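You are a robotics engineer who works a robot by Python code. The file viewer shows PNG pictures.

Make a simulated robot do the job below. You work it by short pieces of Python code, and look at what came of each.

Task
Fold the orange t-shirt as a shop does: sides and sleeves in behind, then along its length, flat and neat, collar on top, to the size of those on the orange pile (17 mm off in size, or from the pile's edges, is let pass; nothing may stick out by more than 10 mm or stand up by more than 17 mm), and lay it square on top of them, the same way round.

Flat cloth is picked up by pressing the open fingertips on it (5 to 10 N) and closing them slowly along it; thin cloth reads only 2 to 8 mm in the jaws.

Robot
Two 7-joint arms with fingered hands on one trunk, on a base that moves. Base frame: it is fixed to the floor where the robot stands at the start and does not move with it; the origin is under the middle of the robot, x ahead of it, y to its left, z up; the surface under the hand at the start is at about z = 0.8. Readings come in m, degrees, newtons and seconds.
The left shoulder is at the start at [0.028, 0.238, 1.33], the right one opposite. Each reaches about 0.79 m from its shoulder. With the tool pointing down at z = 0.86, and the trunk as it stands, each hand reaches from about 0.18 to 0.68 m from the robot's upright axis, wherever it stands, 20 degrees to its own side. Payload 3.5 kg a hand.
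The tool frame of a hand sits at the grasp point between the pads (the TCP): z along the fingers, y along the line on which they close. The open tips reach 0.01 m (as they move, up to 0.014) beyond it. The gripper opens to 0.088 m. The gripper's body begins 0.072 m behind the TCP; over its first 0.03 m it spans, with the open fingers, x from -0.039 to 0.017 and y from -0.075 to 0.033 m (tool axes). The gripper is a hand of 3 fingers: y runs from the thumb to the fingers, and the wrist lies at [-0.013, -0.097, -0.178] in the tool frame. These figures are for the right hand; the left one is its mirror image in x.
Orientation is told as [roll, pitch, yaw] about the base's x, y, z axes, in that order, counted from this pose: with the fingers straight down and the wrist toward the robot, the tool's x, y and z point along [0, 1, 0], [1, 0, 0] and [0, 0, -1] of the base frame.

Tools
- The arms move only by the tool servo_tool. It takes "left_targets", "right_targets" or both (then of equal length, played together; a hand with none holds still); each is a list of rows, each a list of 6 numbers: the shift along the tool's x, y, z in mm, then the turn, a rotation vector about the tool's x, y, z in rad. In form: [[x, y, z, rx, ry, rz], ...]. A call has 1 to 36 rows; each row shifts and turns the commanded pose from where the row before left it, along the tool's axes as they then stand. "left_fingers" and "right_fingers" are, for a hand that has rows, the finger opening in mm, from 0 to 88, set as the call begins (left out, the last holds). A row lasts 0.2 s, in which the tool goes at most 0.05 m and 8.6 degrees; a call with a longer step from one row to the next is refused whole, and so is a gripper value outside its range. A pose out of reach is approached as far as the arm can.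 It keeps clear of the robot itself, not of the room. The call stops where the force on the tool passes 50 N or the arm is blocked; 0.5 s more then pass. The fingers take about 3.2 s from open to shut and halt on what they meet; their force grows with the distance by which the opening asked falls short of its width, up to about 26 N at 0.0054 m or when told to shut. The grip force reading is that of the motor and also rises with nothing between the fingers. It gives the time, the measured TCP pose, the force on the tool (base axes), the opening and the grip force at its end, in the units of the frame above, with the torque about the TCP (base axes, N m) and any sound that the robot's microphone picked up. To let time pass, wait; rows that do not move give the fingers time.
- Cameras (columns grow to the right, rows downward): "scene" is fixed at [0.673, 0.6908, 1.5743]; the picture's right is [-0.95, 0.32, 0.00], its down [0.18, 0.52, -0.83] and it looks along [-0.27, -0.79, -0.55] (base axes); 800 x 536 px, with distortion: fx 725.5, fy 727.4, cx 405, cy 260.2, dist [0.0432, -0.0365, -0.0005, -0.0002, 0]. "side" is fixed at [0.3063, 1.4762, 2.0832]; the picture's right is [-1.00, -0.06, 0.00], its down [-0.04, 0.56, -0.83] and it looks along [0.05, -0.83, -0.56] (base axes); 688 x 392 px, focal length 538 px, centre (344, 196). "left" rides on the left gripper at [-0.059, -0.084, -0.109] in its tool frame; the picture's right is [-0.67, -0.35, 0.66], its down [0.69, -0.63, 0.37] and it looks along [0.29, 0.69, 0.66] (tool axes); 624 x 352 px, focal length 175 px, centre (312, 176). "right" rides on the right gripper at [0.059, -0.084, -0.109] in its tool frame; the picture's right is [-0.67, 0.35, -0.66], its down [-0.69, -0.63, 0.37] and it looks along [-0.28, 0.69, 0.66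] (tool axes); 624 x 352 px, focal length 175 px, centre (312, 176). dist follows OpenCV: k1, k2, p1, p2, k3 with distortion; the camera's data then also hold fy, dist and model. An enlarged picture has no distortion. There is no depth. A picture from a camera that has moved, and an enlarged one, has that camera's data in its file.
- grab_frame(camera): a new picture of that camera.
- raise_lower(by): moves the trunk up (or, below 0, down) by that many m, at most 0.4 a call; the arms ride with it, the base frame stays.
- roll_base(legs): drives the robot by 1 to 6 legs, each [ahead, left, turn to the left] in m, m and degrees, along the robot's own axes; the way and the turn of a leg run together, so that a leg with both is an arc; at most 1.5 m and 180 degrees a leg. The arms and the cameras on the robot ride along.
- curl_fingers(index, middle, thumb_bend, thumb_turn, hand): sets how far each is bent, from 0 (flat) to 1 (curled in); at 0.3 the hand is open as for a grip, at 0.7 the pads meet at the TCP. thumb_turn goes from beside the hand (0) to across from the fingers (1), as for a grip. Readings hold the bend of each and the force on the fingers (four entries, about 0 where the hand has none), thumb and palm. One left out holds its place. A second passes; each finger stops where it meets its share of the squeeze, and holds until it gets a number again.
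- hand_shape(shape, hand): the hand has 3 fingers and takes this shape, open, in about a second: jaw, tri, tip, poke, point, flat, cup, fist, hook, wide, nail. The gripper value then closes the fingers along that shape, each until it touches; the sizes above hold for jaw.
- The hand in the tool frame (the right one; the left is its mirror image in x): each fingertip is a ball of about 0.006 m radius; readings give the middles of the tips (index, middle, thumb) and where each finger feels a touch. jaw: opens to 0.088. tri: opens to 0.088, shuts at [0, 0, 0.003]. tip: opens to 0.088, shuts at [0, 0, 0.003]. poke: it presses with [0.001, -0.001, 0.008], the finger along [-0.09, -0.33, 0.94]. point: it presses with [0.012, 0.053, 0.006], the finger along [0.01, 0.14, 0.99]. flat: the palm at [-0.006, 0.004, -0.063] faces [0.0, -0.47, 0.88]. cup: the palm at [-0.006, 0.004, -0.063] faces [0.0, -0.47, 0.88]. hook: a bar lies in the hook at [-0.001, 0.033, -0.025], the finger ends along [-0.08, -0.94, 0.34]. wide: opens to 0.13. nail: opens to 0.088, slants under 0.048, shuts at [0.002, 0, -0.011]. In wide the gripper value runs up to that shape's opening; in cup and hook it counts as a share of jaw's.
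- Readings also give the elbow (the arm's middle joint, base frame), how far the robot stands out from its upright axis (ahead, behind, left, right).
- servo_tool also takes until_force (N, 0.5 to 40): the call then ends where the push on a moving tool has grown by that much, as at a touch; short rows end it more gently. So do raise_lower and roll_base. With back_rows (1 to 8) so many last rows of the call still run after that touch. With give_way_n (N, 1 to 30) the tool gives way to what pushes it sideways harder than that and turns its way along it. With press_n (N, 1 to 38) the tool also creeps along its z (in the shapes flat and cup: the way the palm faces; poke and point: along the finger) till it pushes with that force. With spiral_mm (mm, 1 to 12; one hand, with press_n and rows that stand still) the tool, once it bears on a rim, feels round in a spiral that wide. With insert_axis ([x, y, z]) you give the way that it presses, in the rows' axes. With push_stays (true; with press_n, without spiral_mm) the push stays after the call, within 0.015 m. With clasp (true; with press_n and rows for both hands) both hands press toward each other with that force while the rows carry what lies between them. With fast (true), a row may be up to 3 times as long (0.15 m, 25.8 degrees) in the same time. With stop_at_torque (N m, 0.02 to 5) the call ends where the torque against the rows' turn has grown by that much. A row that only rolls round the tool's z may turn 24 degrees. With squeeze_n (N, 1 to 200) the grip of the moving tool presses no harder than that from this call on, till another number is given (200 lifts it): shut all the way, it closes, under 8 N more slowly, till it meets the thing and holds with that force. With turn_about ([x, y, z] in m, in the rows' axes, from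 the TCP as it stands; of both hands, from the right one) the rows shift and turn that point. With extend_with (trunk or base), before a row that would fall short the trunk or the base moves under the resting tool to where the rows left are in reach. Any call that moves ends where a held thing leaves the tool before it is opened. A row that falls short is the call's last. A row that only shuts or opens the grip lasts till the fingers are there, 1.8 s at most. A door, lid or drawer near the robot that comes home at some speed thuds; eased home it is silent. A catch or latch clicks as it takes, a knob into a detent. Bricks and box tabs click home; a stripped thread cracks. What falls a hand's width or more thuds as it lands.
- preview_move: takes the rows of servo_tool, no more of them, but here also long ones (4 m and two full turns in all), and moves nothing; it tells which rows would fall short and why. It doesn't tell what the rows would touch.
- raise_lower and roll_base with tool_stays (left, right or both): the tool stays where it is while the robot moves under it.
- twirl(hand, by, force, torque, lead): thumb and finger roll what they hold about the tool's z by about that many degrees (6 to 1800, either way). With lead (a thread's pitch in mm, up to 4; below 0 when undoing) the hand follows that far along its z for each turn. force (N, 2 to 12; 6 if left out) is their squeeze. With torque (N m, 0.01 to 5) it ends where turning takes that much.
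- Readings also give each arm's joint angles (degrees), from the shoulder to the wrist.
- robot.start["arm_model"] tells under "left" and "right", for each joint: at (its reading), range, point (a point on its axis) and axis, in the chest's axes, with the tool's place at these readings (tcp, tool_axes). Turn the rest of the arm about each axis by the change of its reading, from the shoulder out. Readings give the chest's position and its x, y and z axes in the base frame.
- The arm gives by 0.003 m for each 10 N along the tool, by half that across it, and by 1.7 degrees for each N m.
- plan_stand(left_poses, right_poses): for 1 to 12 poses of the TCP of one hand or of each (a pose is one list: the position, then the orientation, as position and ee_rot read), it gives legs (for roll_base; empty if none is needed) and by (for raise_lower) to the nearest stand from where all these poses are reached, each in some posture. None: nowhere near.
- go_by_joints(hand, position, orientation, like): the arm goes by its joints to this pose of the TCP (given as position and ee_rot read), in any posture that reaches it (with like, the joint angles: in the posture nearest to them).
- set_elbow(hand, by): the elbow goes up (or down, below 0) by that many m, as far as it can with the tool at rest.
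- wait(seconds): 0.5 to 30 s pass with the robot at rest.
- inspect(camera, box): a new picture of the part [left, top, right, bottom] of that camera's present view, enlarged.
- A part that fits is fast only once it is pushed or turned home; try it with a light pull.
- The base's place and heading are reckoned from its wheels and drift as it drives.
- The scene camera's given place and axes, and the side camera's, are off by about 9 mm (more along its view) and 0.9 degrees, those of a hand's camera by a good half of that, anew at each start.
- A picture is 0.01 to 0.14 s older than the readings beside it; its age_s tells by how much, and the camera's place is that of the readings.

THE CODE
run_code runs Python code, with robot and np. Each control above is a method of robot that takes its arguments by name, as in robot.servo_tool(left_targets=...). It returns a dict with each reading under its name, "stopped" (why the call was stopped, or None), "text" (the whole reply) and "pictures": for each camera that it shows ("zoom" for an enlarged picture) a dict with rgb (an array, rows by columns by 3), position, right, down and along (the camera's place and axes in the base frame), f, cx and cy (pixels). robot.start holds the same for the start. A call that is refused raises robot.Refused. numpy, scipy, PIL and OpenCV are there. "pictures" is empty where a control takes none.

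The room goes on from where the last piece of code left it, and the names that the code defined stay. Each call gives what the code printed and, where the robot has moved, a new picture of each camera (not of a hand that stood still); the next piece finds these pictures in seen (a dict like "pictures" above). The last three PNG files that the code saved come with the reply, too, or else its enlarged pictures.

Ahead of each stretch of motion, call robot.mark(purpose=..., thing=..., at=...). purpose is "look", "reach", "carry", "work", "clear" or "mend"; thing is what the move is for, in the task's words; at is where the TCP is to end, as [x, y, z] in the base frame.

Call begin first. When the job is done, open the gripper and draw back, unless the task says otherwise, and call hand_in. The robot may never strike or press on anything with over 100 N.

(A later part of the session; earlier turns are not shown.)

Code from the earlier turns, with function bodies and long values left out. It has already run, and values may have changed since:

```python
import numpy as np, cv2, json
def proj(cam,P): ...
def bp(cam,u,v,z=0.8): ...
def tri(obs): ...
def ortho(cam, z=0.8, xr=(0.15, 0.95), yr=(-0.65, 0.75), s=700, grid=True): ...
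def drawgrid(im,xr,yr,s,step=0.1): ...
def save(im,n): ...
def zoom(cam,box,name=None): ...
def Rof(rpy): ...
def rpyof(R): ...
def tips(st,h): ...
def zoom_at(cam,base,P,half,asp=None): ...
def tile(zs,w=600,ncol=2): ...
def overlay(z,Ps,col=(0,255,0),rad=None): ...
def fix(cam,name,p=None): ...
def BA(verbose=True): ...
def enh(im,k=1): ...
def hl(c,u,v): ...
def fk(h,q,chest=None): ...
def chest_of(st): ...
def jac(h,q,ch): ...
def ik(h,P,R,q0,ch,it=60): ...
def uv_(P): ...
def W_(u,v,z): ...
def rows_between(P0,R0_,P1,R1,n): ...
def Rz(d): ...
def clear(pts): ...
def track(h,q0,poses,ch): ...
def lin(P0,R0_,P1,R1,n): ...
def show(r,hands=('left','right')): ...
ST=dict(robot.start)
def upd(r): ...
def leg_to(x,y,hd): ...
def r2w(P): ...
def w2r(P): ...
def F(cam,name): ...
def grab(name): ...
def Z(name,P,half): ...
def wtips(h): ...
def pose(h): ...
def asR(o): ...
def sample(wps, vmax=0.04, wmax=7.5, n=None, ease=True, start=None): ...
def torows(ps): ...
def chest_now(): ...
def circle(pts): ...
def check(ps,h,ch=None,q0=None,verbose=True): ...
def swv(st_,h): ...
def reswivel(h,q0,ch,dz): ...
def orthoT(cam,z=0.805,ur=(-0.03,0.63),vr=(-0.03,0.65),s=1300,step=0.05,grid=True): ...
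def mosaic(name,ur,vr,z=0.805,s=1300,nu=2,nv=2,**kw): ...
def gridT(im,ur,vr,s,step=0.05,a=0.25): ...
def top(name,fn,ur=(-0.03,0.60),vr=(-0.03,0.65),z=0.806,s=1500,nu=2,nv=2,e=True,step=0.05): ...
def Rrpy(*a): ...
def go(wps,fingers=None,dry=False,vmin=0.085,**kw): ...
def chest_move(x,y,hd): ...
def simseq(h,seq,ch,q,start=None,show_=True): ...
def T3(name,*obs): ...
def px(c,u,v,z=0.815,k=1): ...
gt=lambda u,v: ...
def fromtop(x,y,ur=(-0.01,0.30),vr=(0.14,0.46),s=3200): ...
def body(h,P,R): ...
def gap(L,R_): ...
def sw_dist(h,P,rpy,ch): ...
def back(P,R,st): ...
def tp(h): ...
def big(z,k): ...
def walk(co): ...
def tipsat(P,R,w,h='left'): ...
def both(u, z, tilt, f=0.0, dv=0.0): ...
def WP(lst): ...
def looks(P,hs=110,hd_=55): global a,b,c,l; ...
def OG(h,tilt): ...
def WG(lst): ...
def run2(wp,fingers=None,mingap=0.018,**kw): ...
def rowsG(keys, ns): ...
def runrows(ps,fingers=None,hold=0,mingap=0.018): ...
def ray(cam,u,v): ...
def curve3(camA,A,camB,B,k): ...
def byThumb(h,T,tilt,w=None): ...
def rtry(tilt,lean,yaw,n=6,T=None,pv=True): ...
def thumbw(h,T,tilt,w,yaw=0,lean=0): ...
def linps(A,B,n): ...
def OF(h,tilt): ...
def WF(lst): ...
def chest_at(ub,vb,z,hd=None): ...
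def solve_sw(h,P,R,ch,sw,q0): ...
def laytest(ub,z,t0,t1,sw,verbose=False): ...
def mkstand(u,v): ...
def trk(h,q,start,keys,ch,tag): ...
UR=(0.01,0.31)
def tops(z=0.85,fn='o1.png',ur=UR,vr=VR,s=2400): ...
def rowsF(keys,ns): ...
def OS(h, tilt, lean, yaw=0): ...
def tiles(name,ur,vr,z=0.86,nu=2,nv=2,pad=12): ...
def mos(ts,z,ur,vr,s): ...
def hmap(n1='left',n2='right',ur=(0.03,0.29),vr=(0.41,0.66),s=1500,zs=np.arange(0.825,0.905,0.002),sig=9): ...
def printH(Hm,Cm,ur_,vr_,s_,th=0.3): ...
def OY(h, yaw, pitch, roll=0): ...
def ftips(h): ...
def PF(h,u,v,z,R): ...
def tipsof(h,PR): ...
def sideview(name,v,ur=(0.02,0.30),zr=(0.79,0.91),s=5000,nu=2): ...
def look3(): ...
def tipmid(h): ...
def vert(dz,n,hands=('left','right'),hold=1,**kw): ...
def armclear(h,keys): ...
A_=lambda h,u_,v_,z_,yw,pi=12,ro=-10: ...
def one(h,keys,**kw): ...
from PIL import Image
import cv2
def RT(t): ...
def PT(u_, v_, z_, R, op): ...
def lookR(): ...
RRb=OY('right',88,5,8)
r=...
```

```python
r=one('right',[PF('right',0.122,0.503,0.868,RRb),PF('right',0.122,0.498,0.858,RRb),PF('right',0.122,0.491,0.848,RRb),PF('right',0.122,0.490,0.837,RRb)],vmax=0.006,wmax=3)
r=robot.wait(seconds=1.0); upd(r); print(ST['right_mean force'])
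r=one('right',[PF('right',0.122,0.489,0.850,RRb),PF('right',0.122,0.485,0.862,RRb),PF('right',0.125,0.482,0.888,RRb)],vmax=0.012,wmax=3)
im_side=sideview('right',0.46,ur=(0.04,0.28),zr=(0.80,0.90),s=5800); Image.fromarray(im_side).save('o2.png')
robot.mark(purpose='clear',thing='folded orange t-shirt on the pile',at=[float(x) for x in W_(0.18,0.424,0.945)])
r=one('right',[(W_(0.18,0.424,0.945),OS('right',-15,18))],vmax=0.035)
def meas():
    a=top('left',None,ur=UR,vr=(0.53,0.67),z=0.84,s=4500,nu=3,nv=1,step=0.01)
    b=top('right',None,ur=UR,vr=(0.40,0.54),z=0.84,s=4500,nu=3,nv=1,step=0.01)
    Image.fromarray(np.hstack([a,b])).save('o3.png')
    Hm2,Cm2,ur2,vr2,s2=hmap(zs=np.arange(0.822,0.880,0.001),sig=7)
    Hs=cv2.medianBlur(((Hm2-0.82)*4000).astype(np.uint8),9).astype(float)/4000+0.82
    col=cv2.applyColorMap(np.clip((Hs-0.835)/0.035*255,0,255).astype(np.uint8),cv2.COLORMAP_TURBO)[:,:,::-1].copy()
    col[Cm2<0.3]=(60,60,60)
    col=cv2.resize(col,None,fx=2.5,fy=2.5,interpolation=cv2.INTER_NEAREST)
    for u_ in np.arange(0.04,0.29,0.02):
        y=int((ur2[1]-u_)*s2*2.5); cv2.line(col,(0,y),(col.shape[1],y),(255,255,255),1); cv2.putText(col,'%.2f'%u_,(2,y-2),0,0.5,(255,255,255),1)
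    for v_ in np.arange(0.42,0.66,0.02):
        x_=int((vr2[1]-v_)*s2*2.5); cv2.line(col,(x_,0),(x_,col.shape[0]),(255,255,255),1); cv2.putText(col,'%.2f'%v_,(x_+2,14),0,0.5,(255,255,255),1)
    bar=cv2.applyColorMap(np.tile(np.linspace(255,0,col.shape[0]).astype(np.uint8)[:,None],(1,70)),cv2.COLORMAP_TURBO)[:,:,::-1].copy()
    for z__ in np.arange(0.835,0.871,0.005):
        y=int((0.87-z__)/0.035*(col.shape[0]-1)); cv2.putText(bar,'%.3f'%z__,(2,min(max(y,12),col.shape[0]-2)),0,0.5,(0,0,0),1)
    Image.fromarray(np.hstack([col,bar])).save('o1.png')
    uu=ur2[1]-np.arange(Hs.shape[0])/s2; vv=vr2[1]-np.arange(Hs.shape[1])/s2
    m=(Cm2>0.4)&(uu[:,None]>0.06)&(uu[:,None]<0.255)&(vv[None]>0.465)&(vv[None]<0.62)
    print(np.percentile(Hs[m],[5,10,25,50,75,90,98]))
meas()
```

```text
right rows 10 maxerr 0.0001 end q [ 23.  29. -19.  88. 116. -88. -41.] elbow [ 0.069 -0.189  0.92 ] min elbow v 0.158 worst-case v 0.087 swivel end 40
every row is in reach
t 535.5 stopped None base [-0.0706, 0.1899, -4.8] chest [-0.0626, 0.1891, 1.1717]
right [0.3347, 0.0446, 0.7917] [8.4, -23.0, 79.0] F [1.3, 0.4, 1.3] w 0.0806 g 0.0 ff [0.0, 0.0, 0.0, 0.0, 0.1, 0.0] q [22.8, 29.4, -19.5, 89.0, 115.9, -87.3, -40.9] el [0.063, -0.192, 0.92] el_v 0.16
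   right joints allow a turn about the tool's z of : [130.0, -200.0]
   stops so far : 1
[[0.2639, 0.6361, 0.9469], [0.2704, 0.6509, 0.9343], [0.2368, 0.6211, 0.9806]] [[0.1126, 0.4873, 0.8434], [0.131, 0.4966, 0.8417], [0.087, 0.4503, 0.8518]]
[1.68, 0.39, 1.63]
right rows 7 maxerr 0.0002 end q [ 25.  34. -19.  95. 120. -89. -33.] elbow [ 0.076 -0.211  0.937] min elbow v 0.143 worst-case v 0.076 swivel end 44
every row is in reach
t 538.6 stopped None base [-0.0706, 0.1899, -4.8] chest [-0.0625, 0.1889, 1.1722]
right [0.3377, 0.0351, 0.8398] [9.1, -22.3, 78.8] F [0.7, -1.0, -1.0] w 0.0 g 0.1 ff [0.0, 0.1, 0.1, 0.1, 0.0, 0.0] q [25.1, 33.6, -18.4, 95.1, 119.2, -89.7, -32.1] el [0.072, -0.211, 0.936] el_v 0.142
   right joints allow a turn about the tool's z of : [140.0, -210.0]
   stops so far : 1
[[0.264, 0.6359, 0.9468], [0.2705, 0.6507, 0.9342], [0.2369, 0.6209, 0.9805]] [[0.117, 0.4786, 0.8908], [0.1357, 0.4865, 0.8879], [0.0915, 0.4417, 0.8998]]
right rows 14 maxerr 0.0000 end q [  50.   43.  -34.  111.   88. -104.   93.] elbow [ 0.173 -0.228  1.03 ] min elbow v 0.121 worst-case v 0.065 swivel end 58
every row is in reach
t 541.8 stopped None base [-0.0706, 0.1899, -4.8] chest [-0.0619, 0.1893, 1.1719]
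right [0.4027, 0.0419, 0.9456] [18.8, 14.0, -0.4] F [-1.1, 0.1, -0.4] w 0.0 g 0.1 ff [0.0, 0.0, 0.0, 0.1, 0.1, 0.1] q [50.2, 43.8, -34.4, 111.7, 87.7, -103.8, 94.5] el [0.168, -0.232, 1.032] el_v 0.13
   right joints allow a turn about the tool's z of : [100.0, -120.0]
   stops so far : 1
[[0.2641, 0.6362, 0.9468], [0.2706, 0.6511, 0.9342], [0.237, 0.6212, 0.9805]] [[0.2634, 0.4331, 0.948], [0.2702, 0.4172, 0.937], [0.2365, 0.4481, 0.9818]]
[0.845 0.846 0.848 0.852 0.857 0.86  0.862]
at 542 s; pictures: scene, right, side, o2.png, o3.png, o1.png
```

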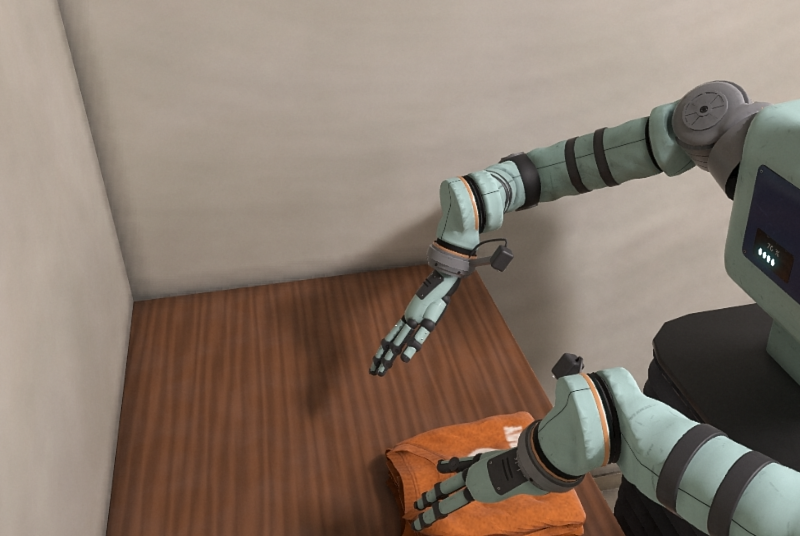

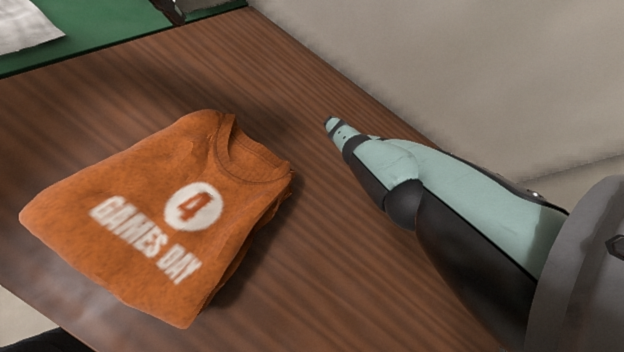

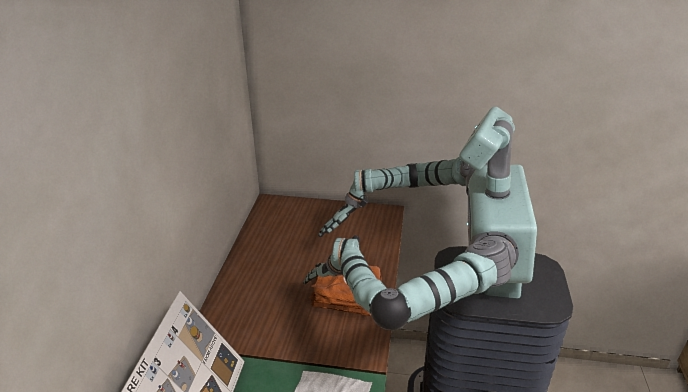

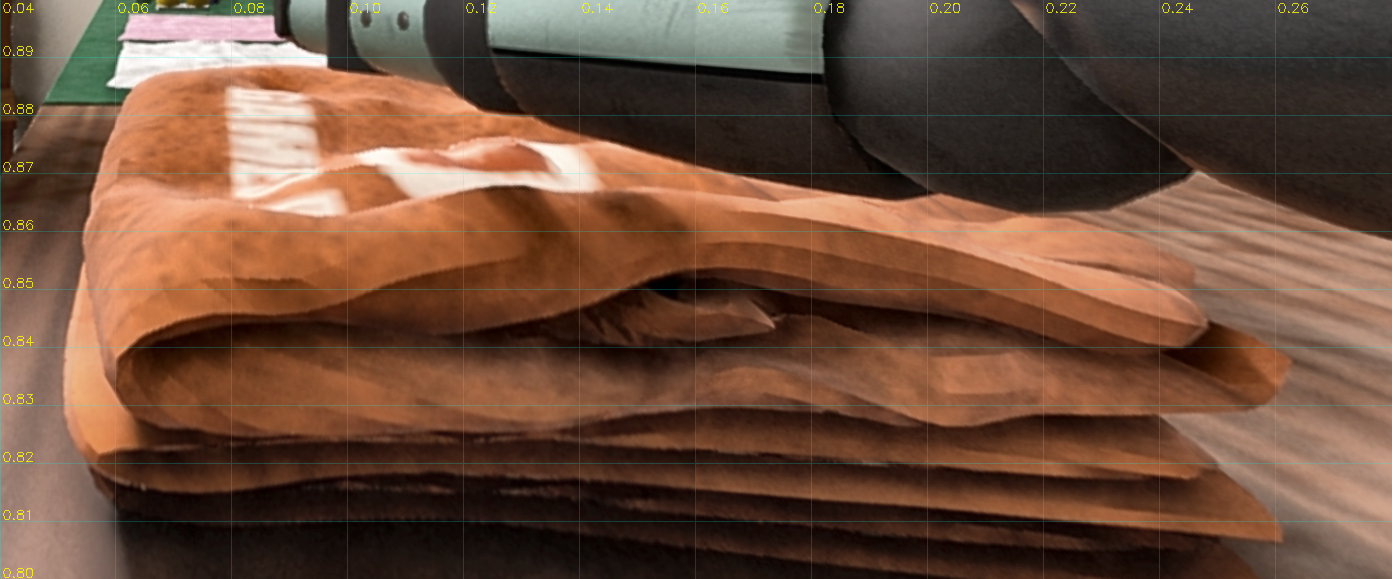

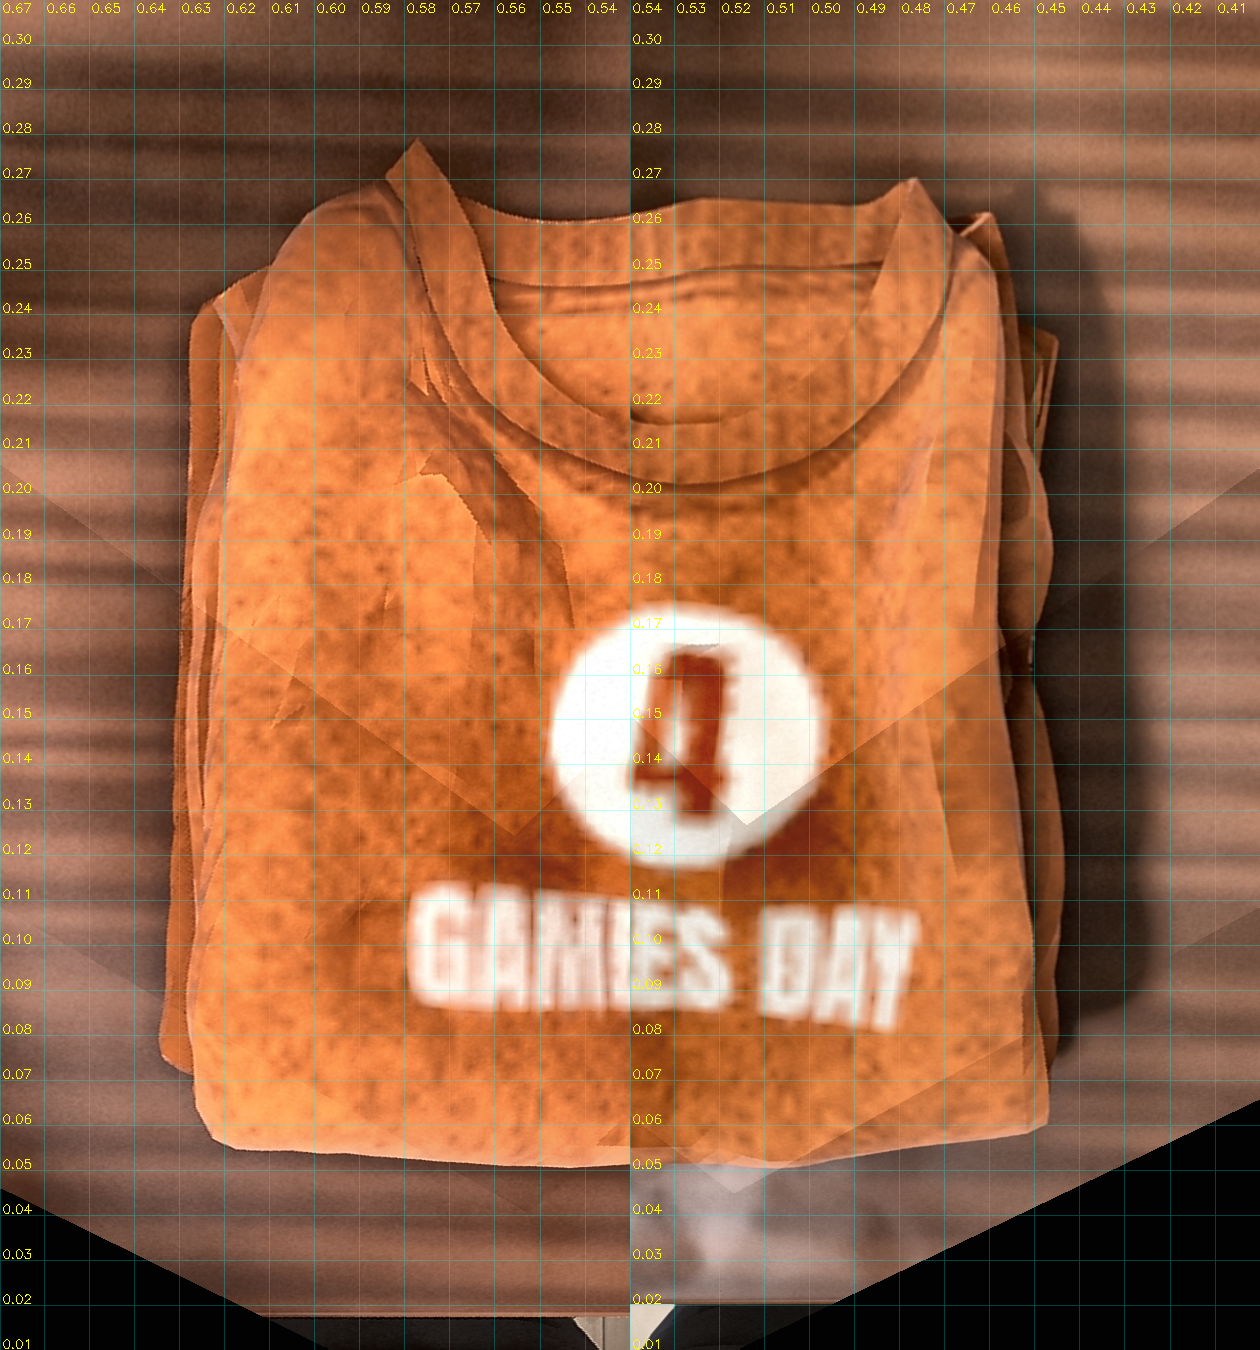

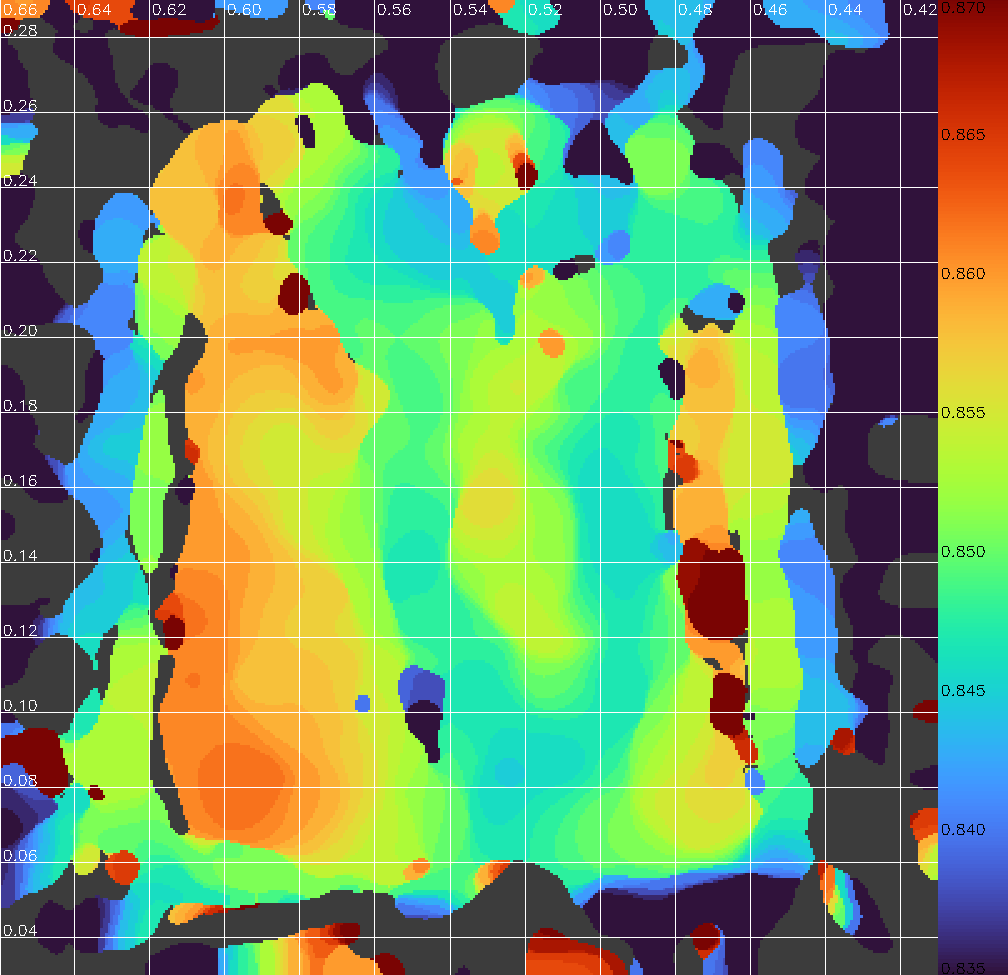

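```python
a=top('left',None,ur=(0.05,0.27),vr=(0.43,0.51),z=0.86,s=5500,nu=3,nv=1,step=0.01)
b=top('right',None,ur=(0.05,0.27),vr=(0.43,0.51),z=0.86,s=5500,nu=3,nv=1,step=0.01)
c=top('scene',None,ur=(0.05,0.27),vr=(0.43,0.51),z=0.86,s=5500,nu=2,nv=1,step=0.01)
Image.fromarray(np.hstack([a,b,c])).save('o1.png')
```

```text
at 542 s; pictures: o1.png
```

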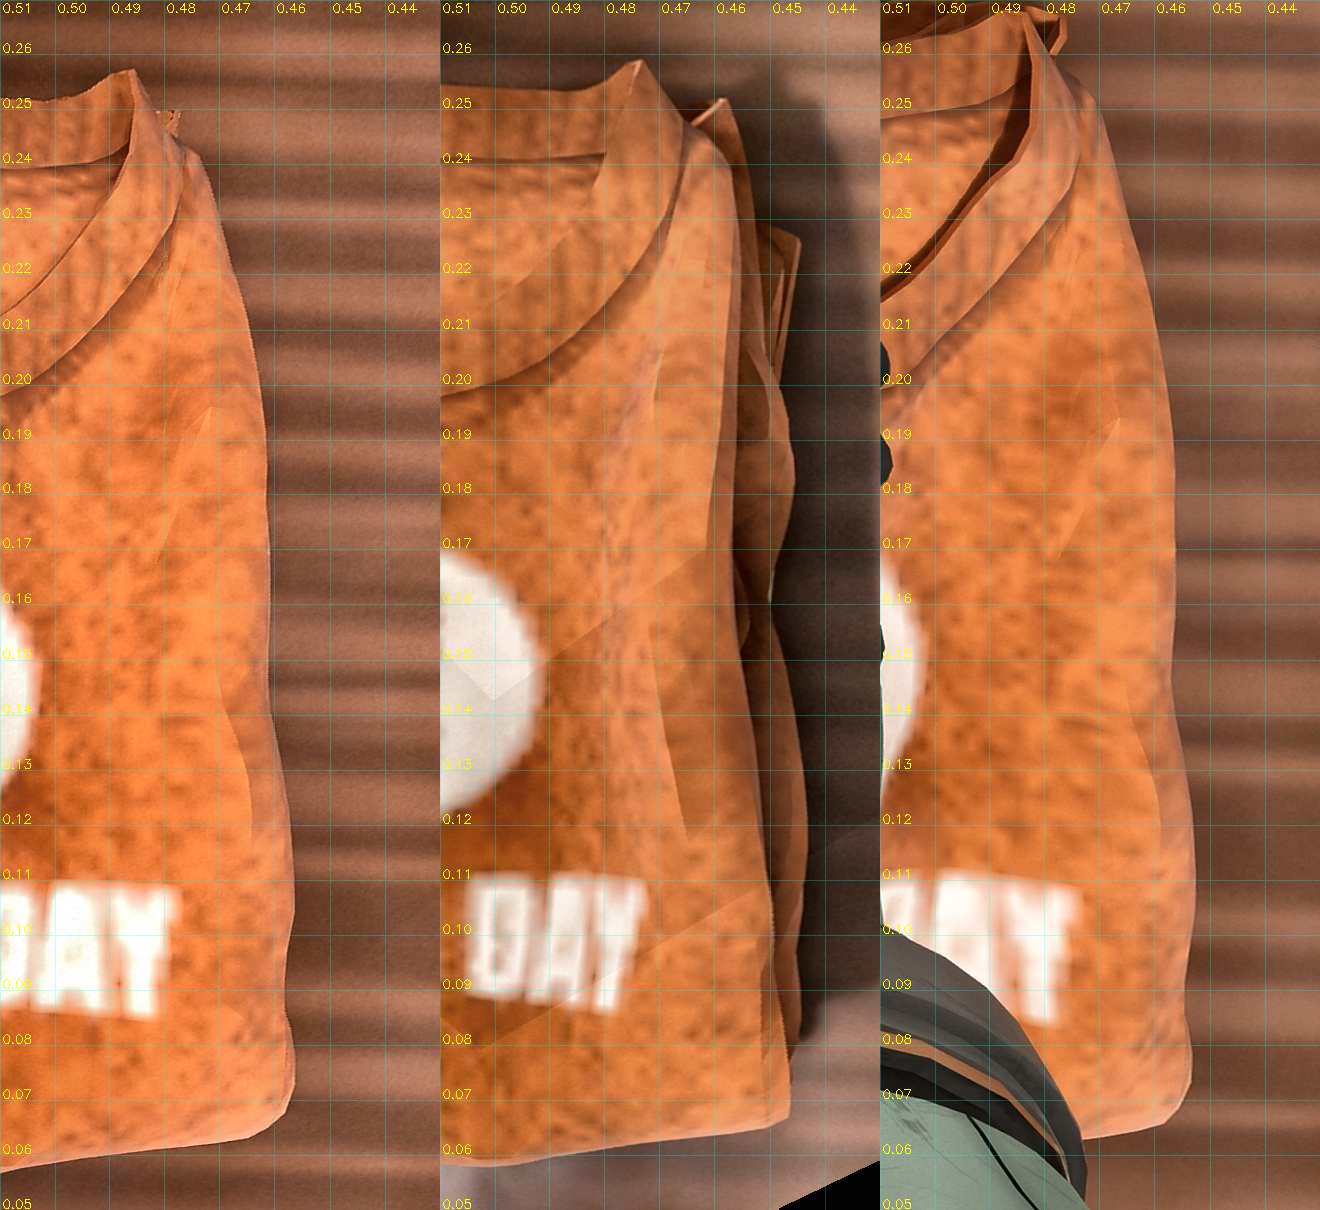

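```python
RLb=OY('left',88,5,5)
RN=OY('right',65,12,-3)
print(tipsof('left',PF('left',0.228,0.562,0.85,RLb)),tipsof('right',PF('right',0.187,0.452,0.835,RN)))
armclear('right',[PF('right',0.187,0.420,0.875,RN),PF('right',0.187,0.452,0.835,RN)])
robot.mark(purpose='work',thing="even up the folded orange t-shirt's side edges",at=[float(x) for x in PF('right',0.187,0.452,0.835,RN)[0]])
r=run2({'left':[PF('left',0.228,0.560,0.905,RLb),PF('left',0.228,0.560,0.878,RLb)],'right':[PF('right',0.187,0.418,0.880,RN),PF('right',0.187,0.430,0.837,RN)]},vmax=0.03)
print(tp('left'),tp('right'))
look3()
```

```text
[[0.219, 0.566, 0.852], [0.238, 0.557, 0.848], [0.194, 0.603, 0.859]] [[0.177, 0.453, 0.839], [0.197, 0.453, 0.838], [0.139, 0.43, 0.847]]
right q [ 21.  39. -24. 100.  91. -60. -31.] err 0.0002 lim 30 [[-0.151, 0.119, 0.942], [-0.062, 0.151, 0.927], [0.104, 0.251, 0.942], [0.124, 0.291, 0.909]]
   cam [0.045 0.303] 0.882 tips [[0.177, 0.453, 0.839], [0.197, 0.453, 0.838], [0.139, 0.43, 0.847]]
right rows 16 maxerr 0.0000 end q [ 18.  37. -18.  99.  93. -66. -33.] elbow [ 0.038 -0.226  0.933] min elbow v 0.087 worst-case v 0.037 swivel end 47
left rows 16 maxerr 0.0002 end q [ 52.  38. -49.  63. 141. -72. -59.] elbow [0.249 0.535 1.018] min elbow v 0.901 worst-case v 0.519 swivel end -69
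gap 0.139 every row is in reach
t 545.3 stopped None base [-0.0706, 0.1899, -4.8] chest [-0.0626, 0.1889, 1.1724]
left [0.4619, 0.2438, 0.8275] [-5.7, -22.7, -90.1] F [0.0, -0.9, 3.2] w 0.0 g 0.0 ff [0.0, 0.0, 0.1, 0.0, 0.0, 0.0] q [51.6, 37.8, -47.5, 64.1, 139.5, -72.0, -58.3] el [0.242, 0.534, 1.017] el_v 0.899
right [0.3745, -0.0202, 0.7987] [-2.9, -15.9, 61.6] F [-0.3, -0.2, 0.2] w 0.0 g 0.0 ff [0.0, 0.0, 0.0, 0.0, 0.1, 0.0] q [17.5, 36.4, -16.9, 99.5, 93.1, -67.3, -32.9] el [0.032, -0.226, 0.931] el_v 0.124
   left joints allow a turn about the tool's z of : [50.0, -40.0]
   right joints allow a turn about the tool's z of : [90.0, -220.0]
   stops so far : 1
[[0.2199, 0.5639, 0.8788], [0.2382, 0.5551, 0.8752], [0.1939, 0.6008, 0.886]] [[0.1763, 0.4304, 0.8403], [0.1968, 0.4307, 0.84], [0.1381, 0.4068, 0.8489]]
at 545 s; pictures: scene, right, left, side, o1.png, o2.png, o3.png
```

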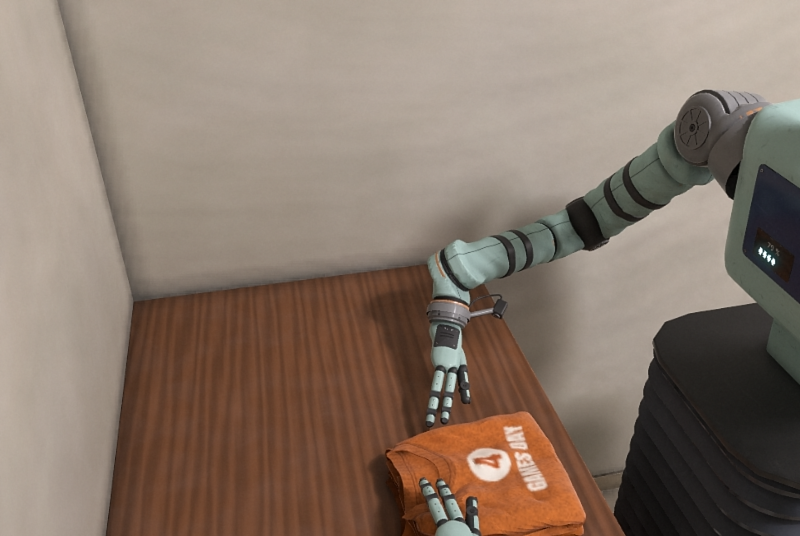

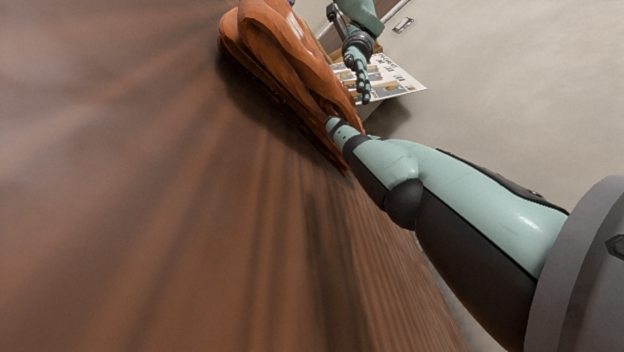

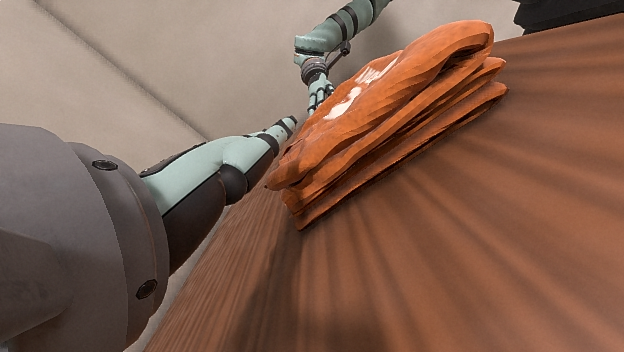

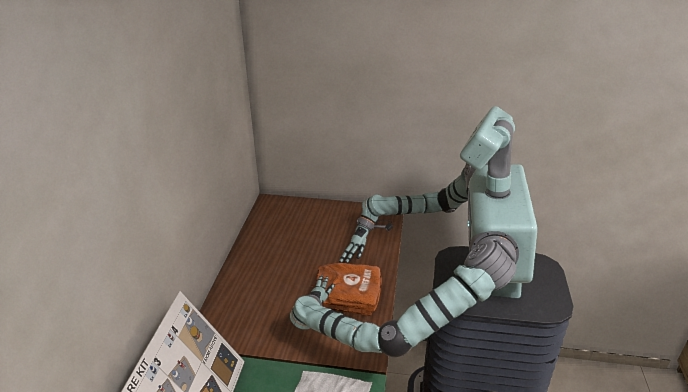

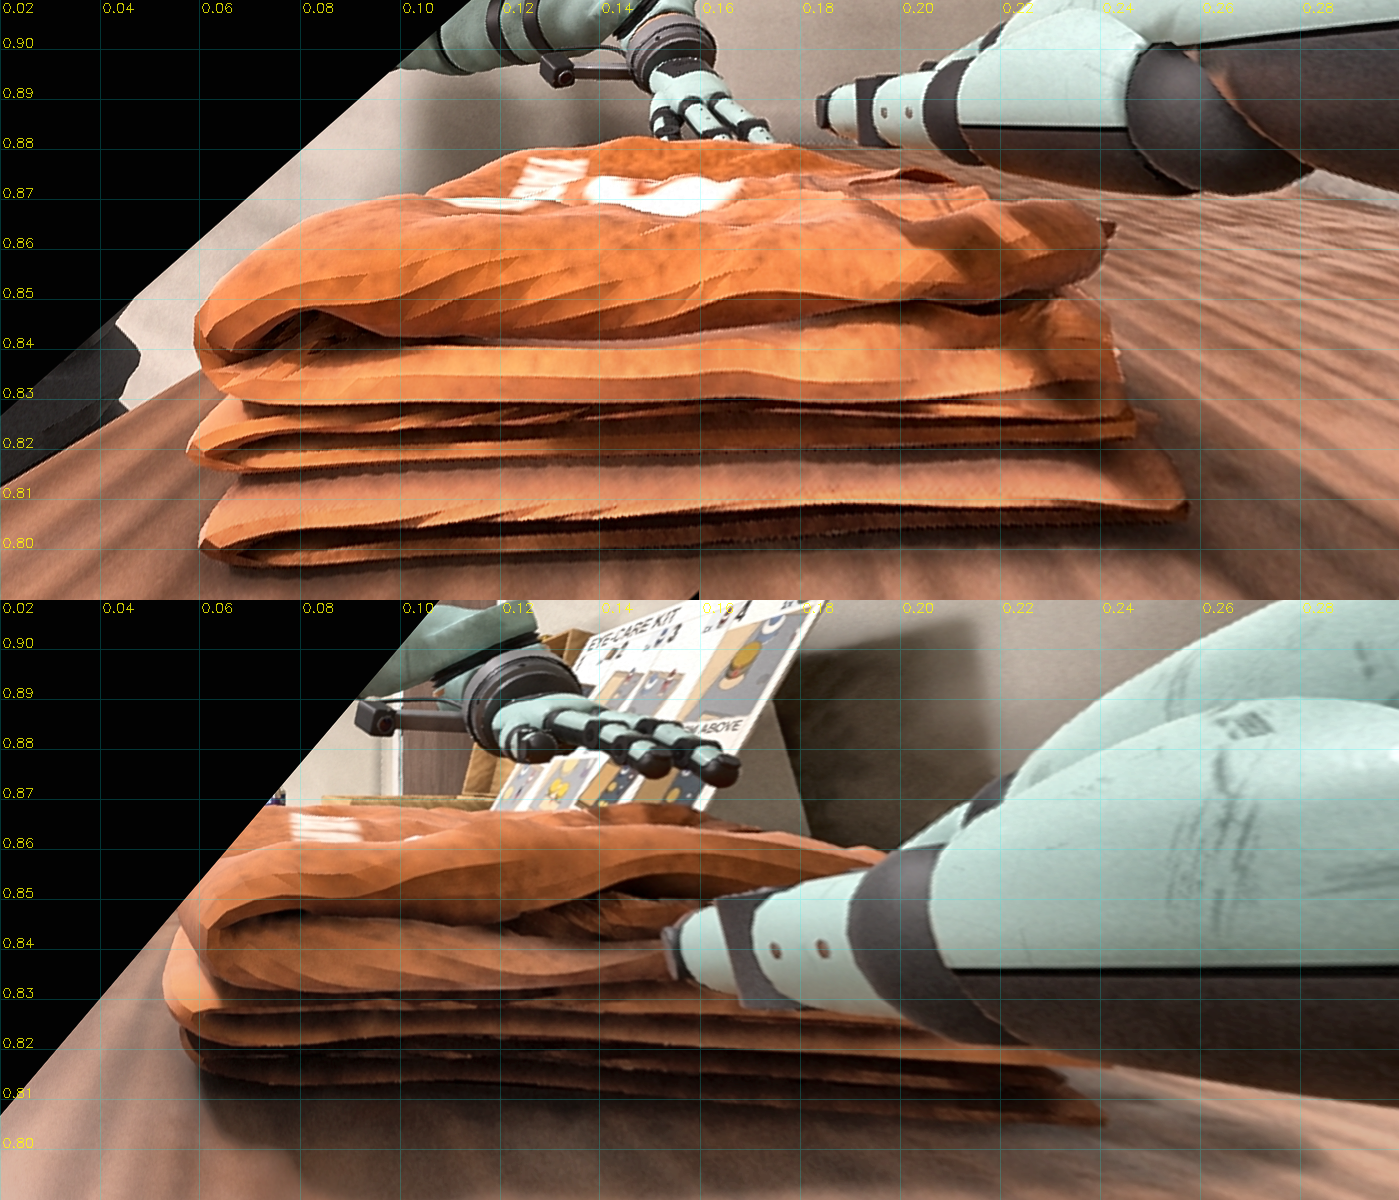

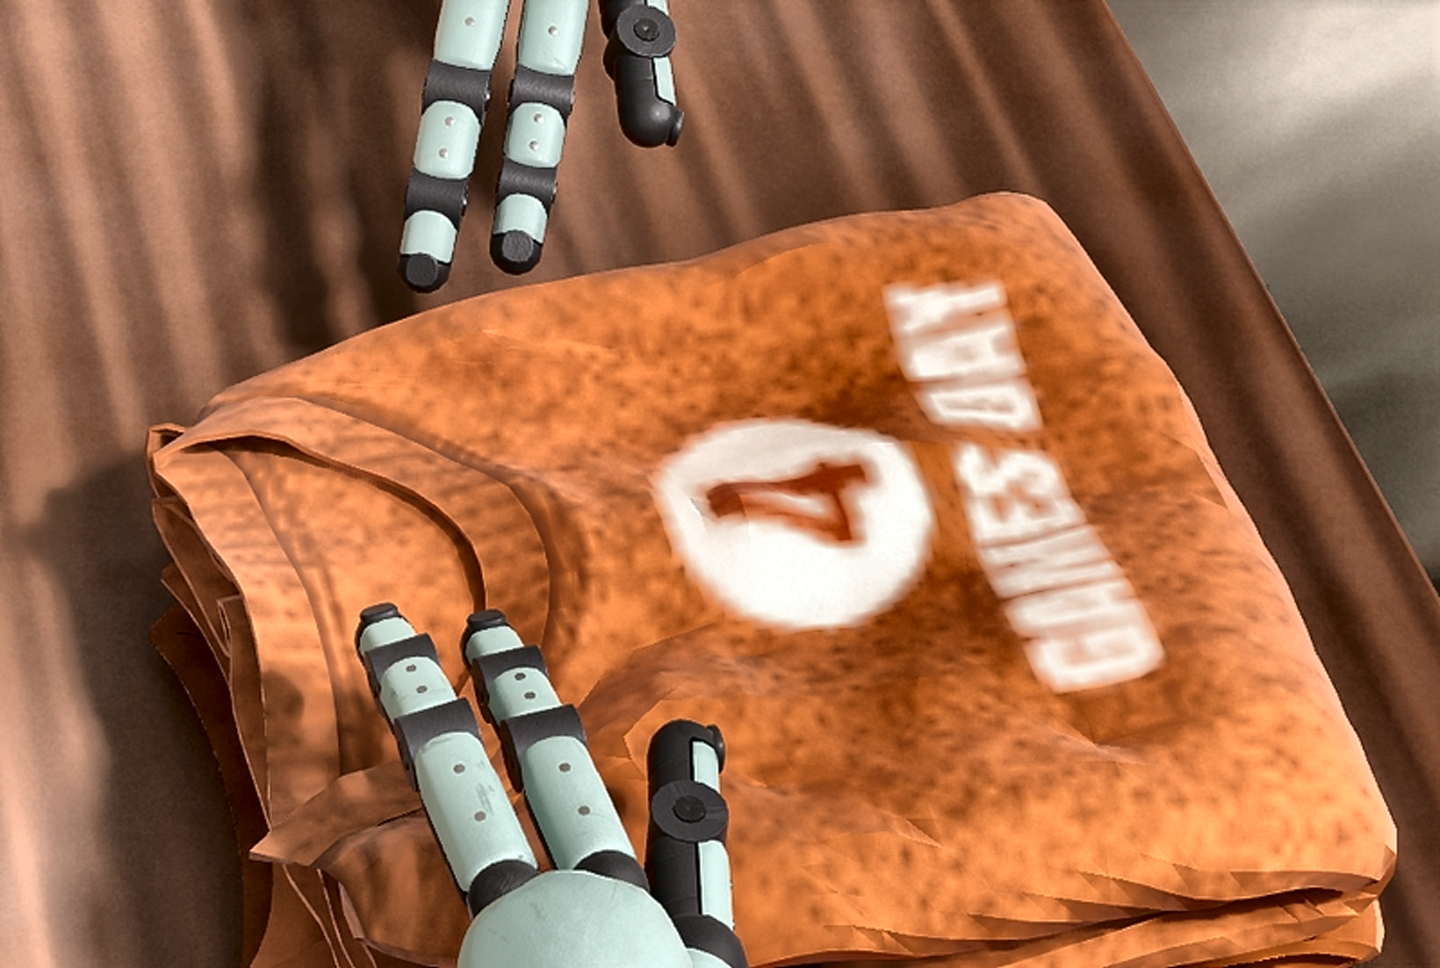

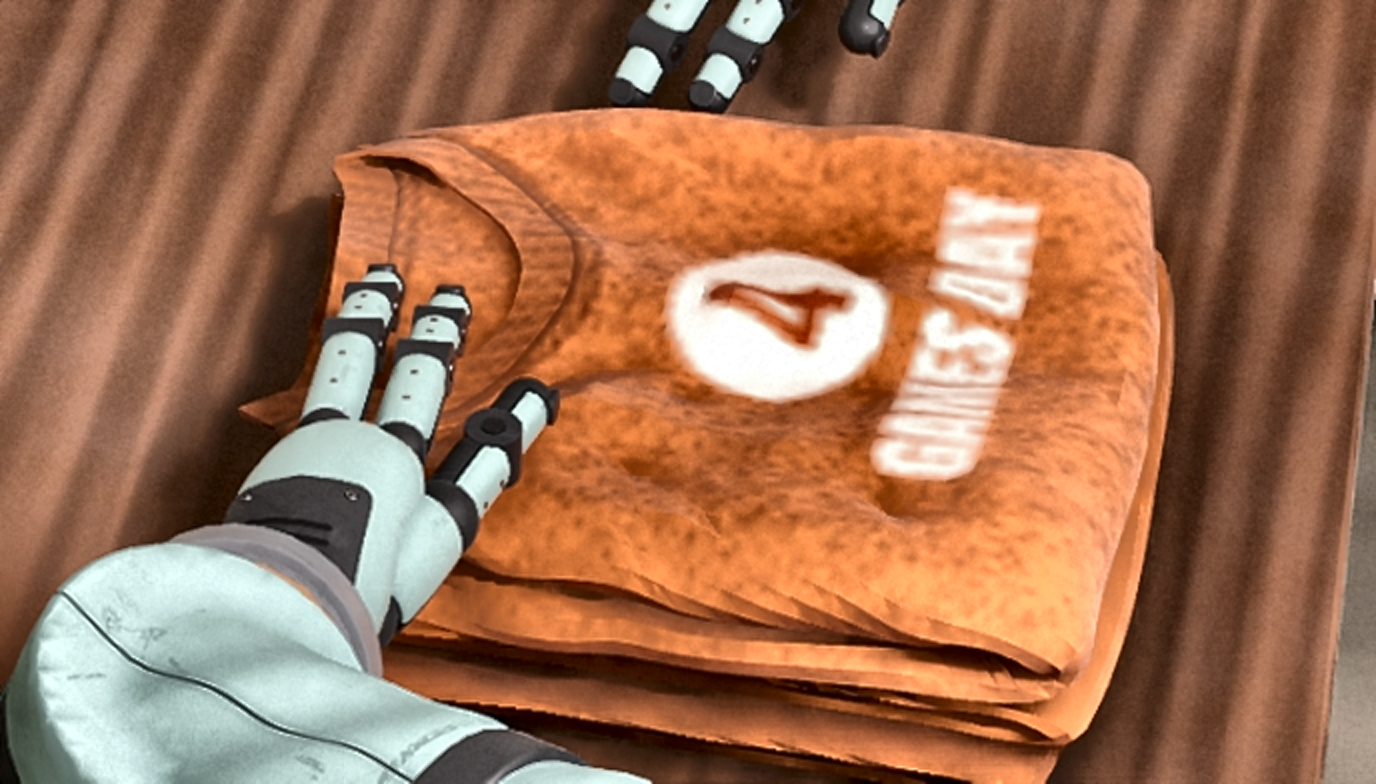

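```python
r=run2({'left':[PF('left',0.228,0.560,0.862,RLb),PF('left',0.228,0.564,0.855,RLb),PF('left',0.228,0.570,0.850,RLb),PF('left',0.228,0.571,0.844,RLb)],
        'right':[PF('right',0.187,0.436,0.832,RN),PF('right',0.187,0.443,0.832,RN),PF('right',0.187,0.448,0.832,RN),PF('right',0.187,0.451,0.832,RN)]},vmax=0.005,wmax=4,hold=3)
print(tp('left'),tp('right'))
look3()
```

```text
right rows 10 maxerr 0.0000 end q [ 19.  34. -19.  99.  89. -66. -32.] elbow [ 0.042 -0.212  0.925] min elbow v 0.127 worst-case v 0.058 swivel end 44
left rows 10 maxerr 0.0001 end q [ 50.  34. -47.  55. 141. -75. -65.] elbow [0.244 0.521 1.004] min elbow v 0.886 worst-case v 0.652 swivel end -67
gap 0.219 every row is in reach
t 548.0 stopped None base [-0.0706, 0.1899, -4.8] chest [-0.0627, 0.1888, 1.172]
left [0.4628, 0.2549, 0.7948] [-5.3, -22.8, -90.7] F [-0.9, -1.6, 3.3] w 0.0 g 0.1 ff [0.0, 0.0, 0.1, 0.1, 0.0, 0.1] q [50.0, 34.8, -46.2, 56.9, 140.4, -75.0, -64.2] el [0.239, 0.522, 1.003] el_v 0.887
right [0.3773, 0.0015, 0.794] [-2.9, -15.9, 61.5] F [-0.1, 0.0, -1.2] w 0.0 g 0.0 ff [0.1, 0.0, 0.1, 0.0, 0.0, 0.1] q [18.2, 33.3, -18.1, 99.5, 89.1, -67.2, -30.9] el [0.037, -0.212, 0.923] el_v 0.138
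   left_mean force : [-0.91, -1.63, 3.35]
   right_mean force : [-0.01, -0.21, -1.18]
   left joints allow a turn about the tool's z of : [30.0, -40.0]
   right joints allow a turn about the tool's z of : [80.0, -220.0]
   stops so far : 1
[[0.219, 0.5751, 0.8461], [0.2372, 0.5662, 0.8427], [0.1932, 0.6123, 0.8532]] [[0.1774, 0.4522, 0.8356], [0.1978, 0.4525, 0.8353], [0.1391, 0.4287, 0.8442]]
at 548 s; pictures: scene, right, left, side, o1.png, o2.png, o3.png
```

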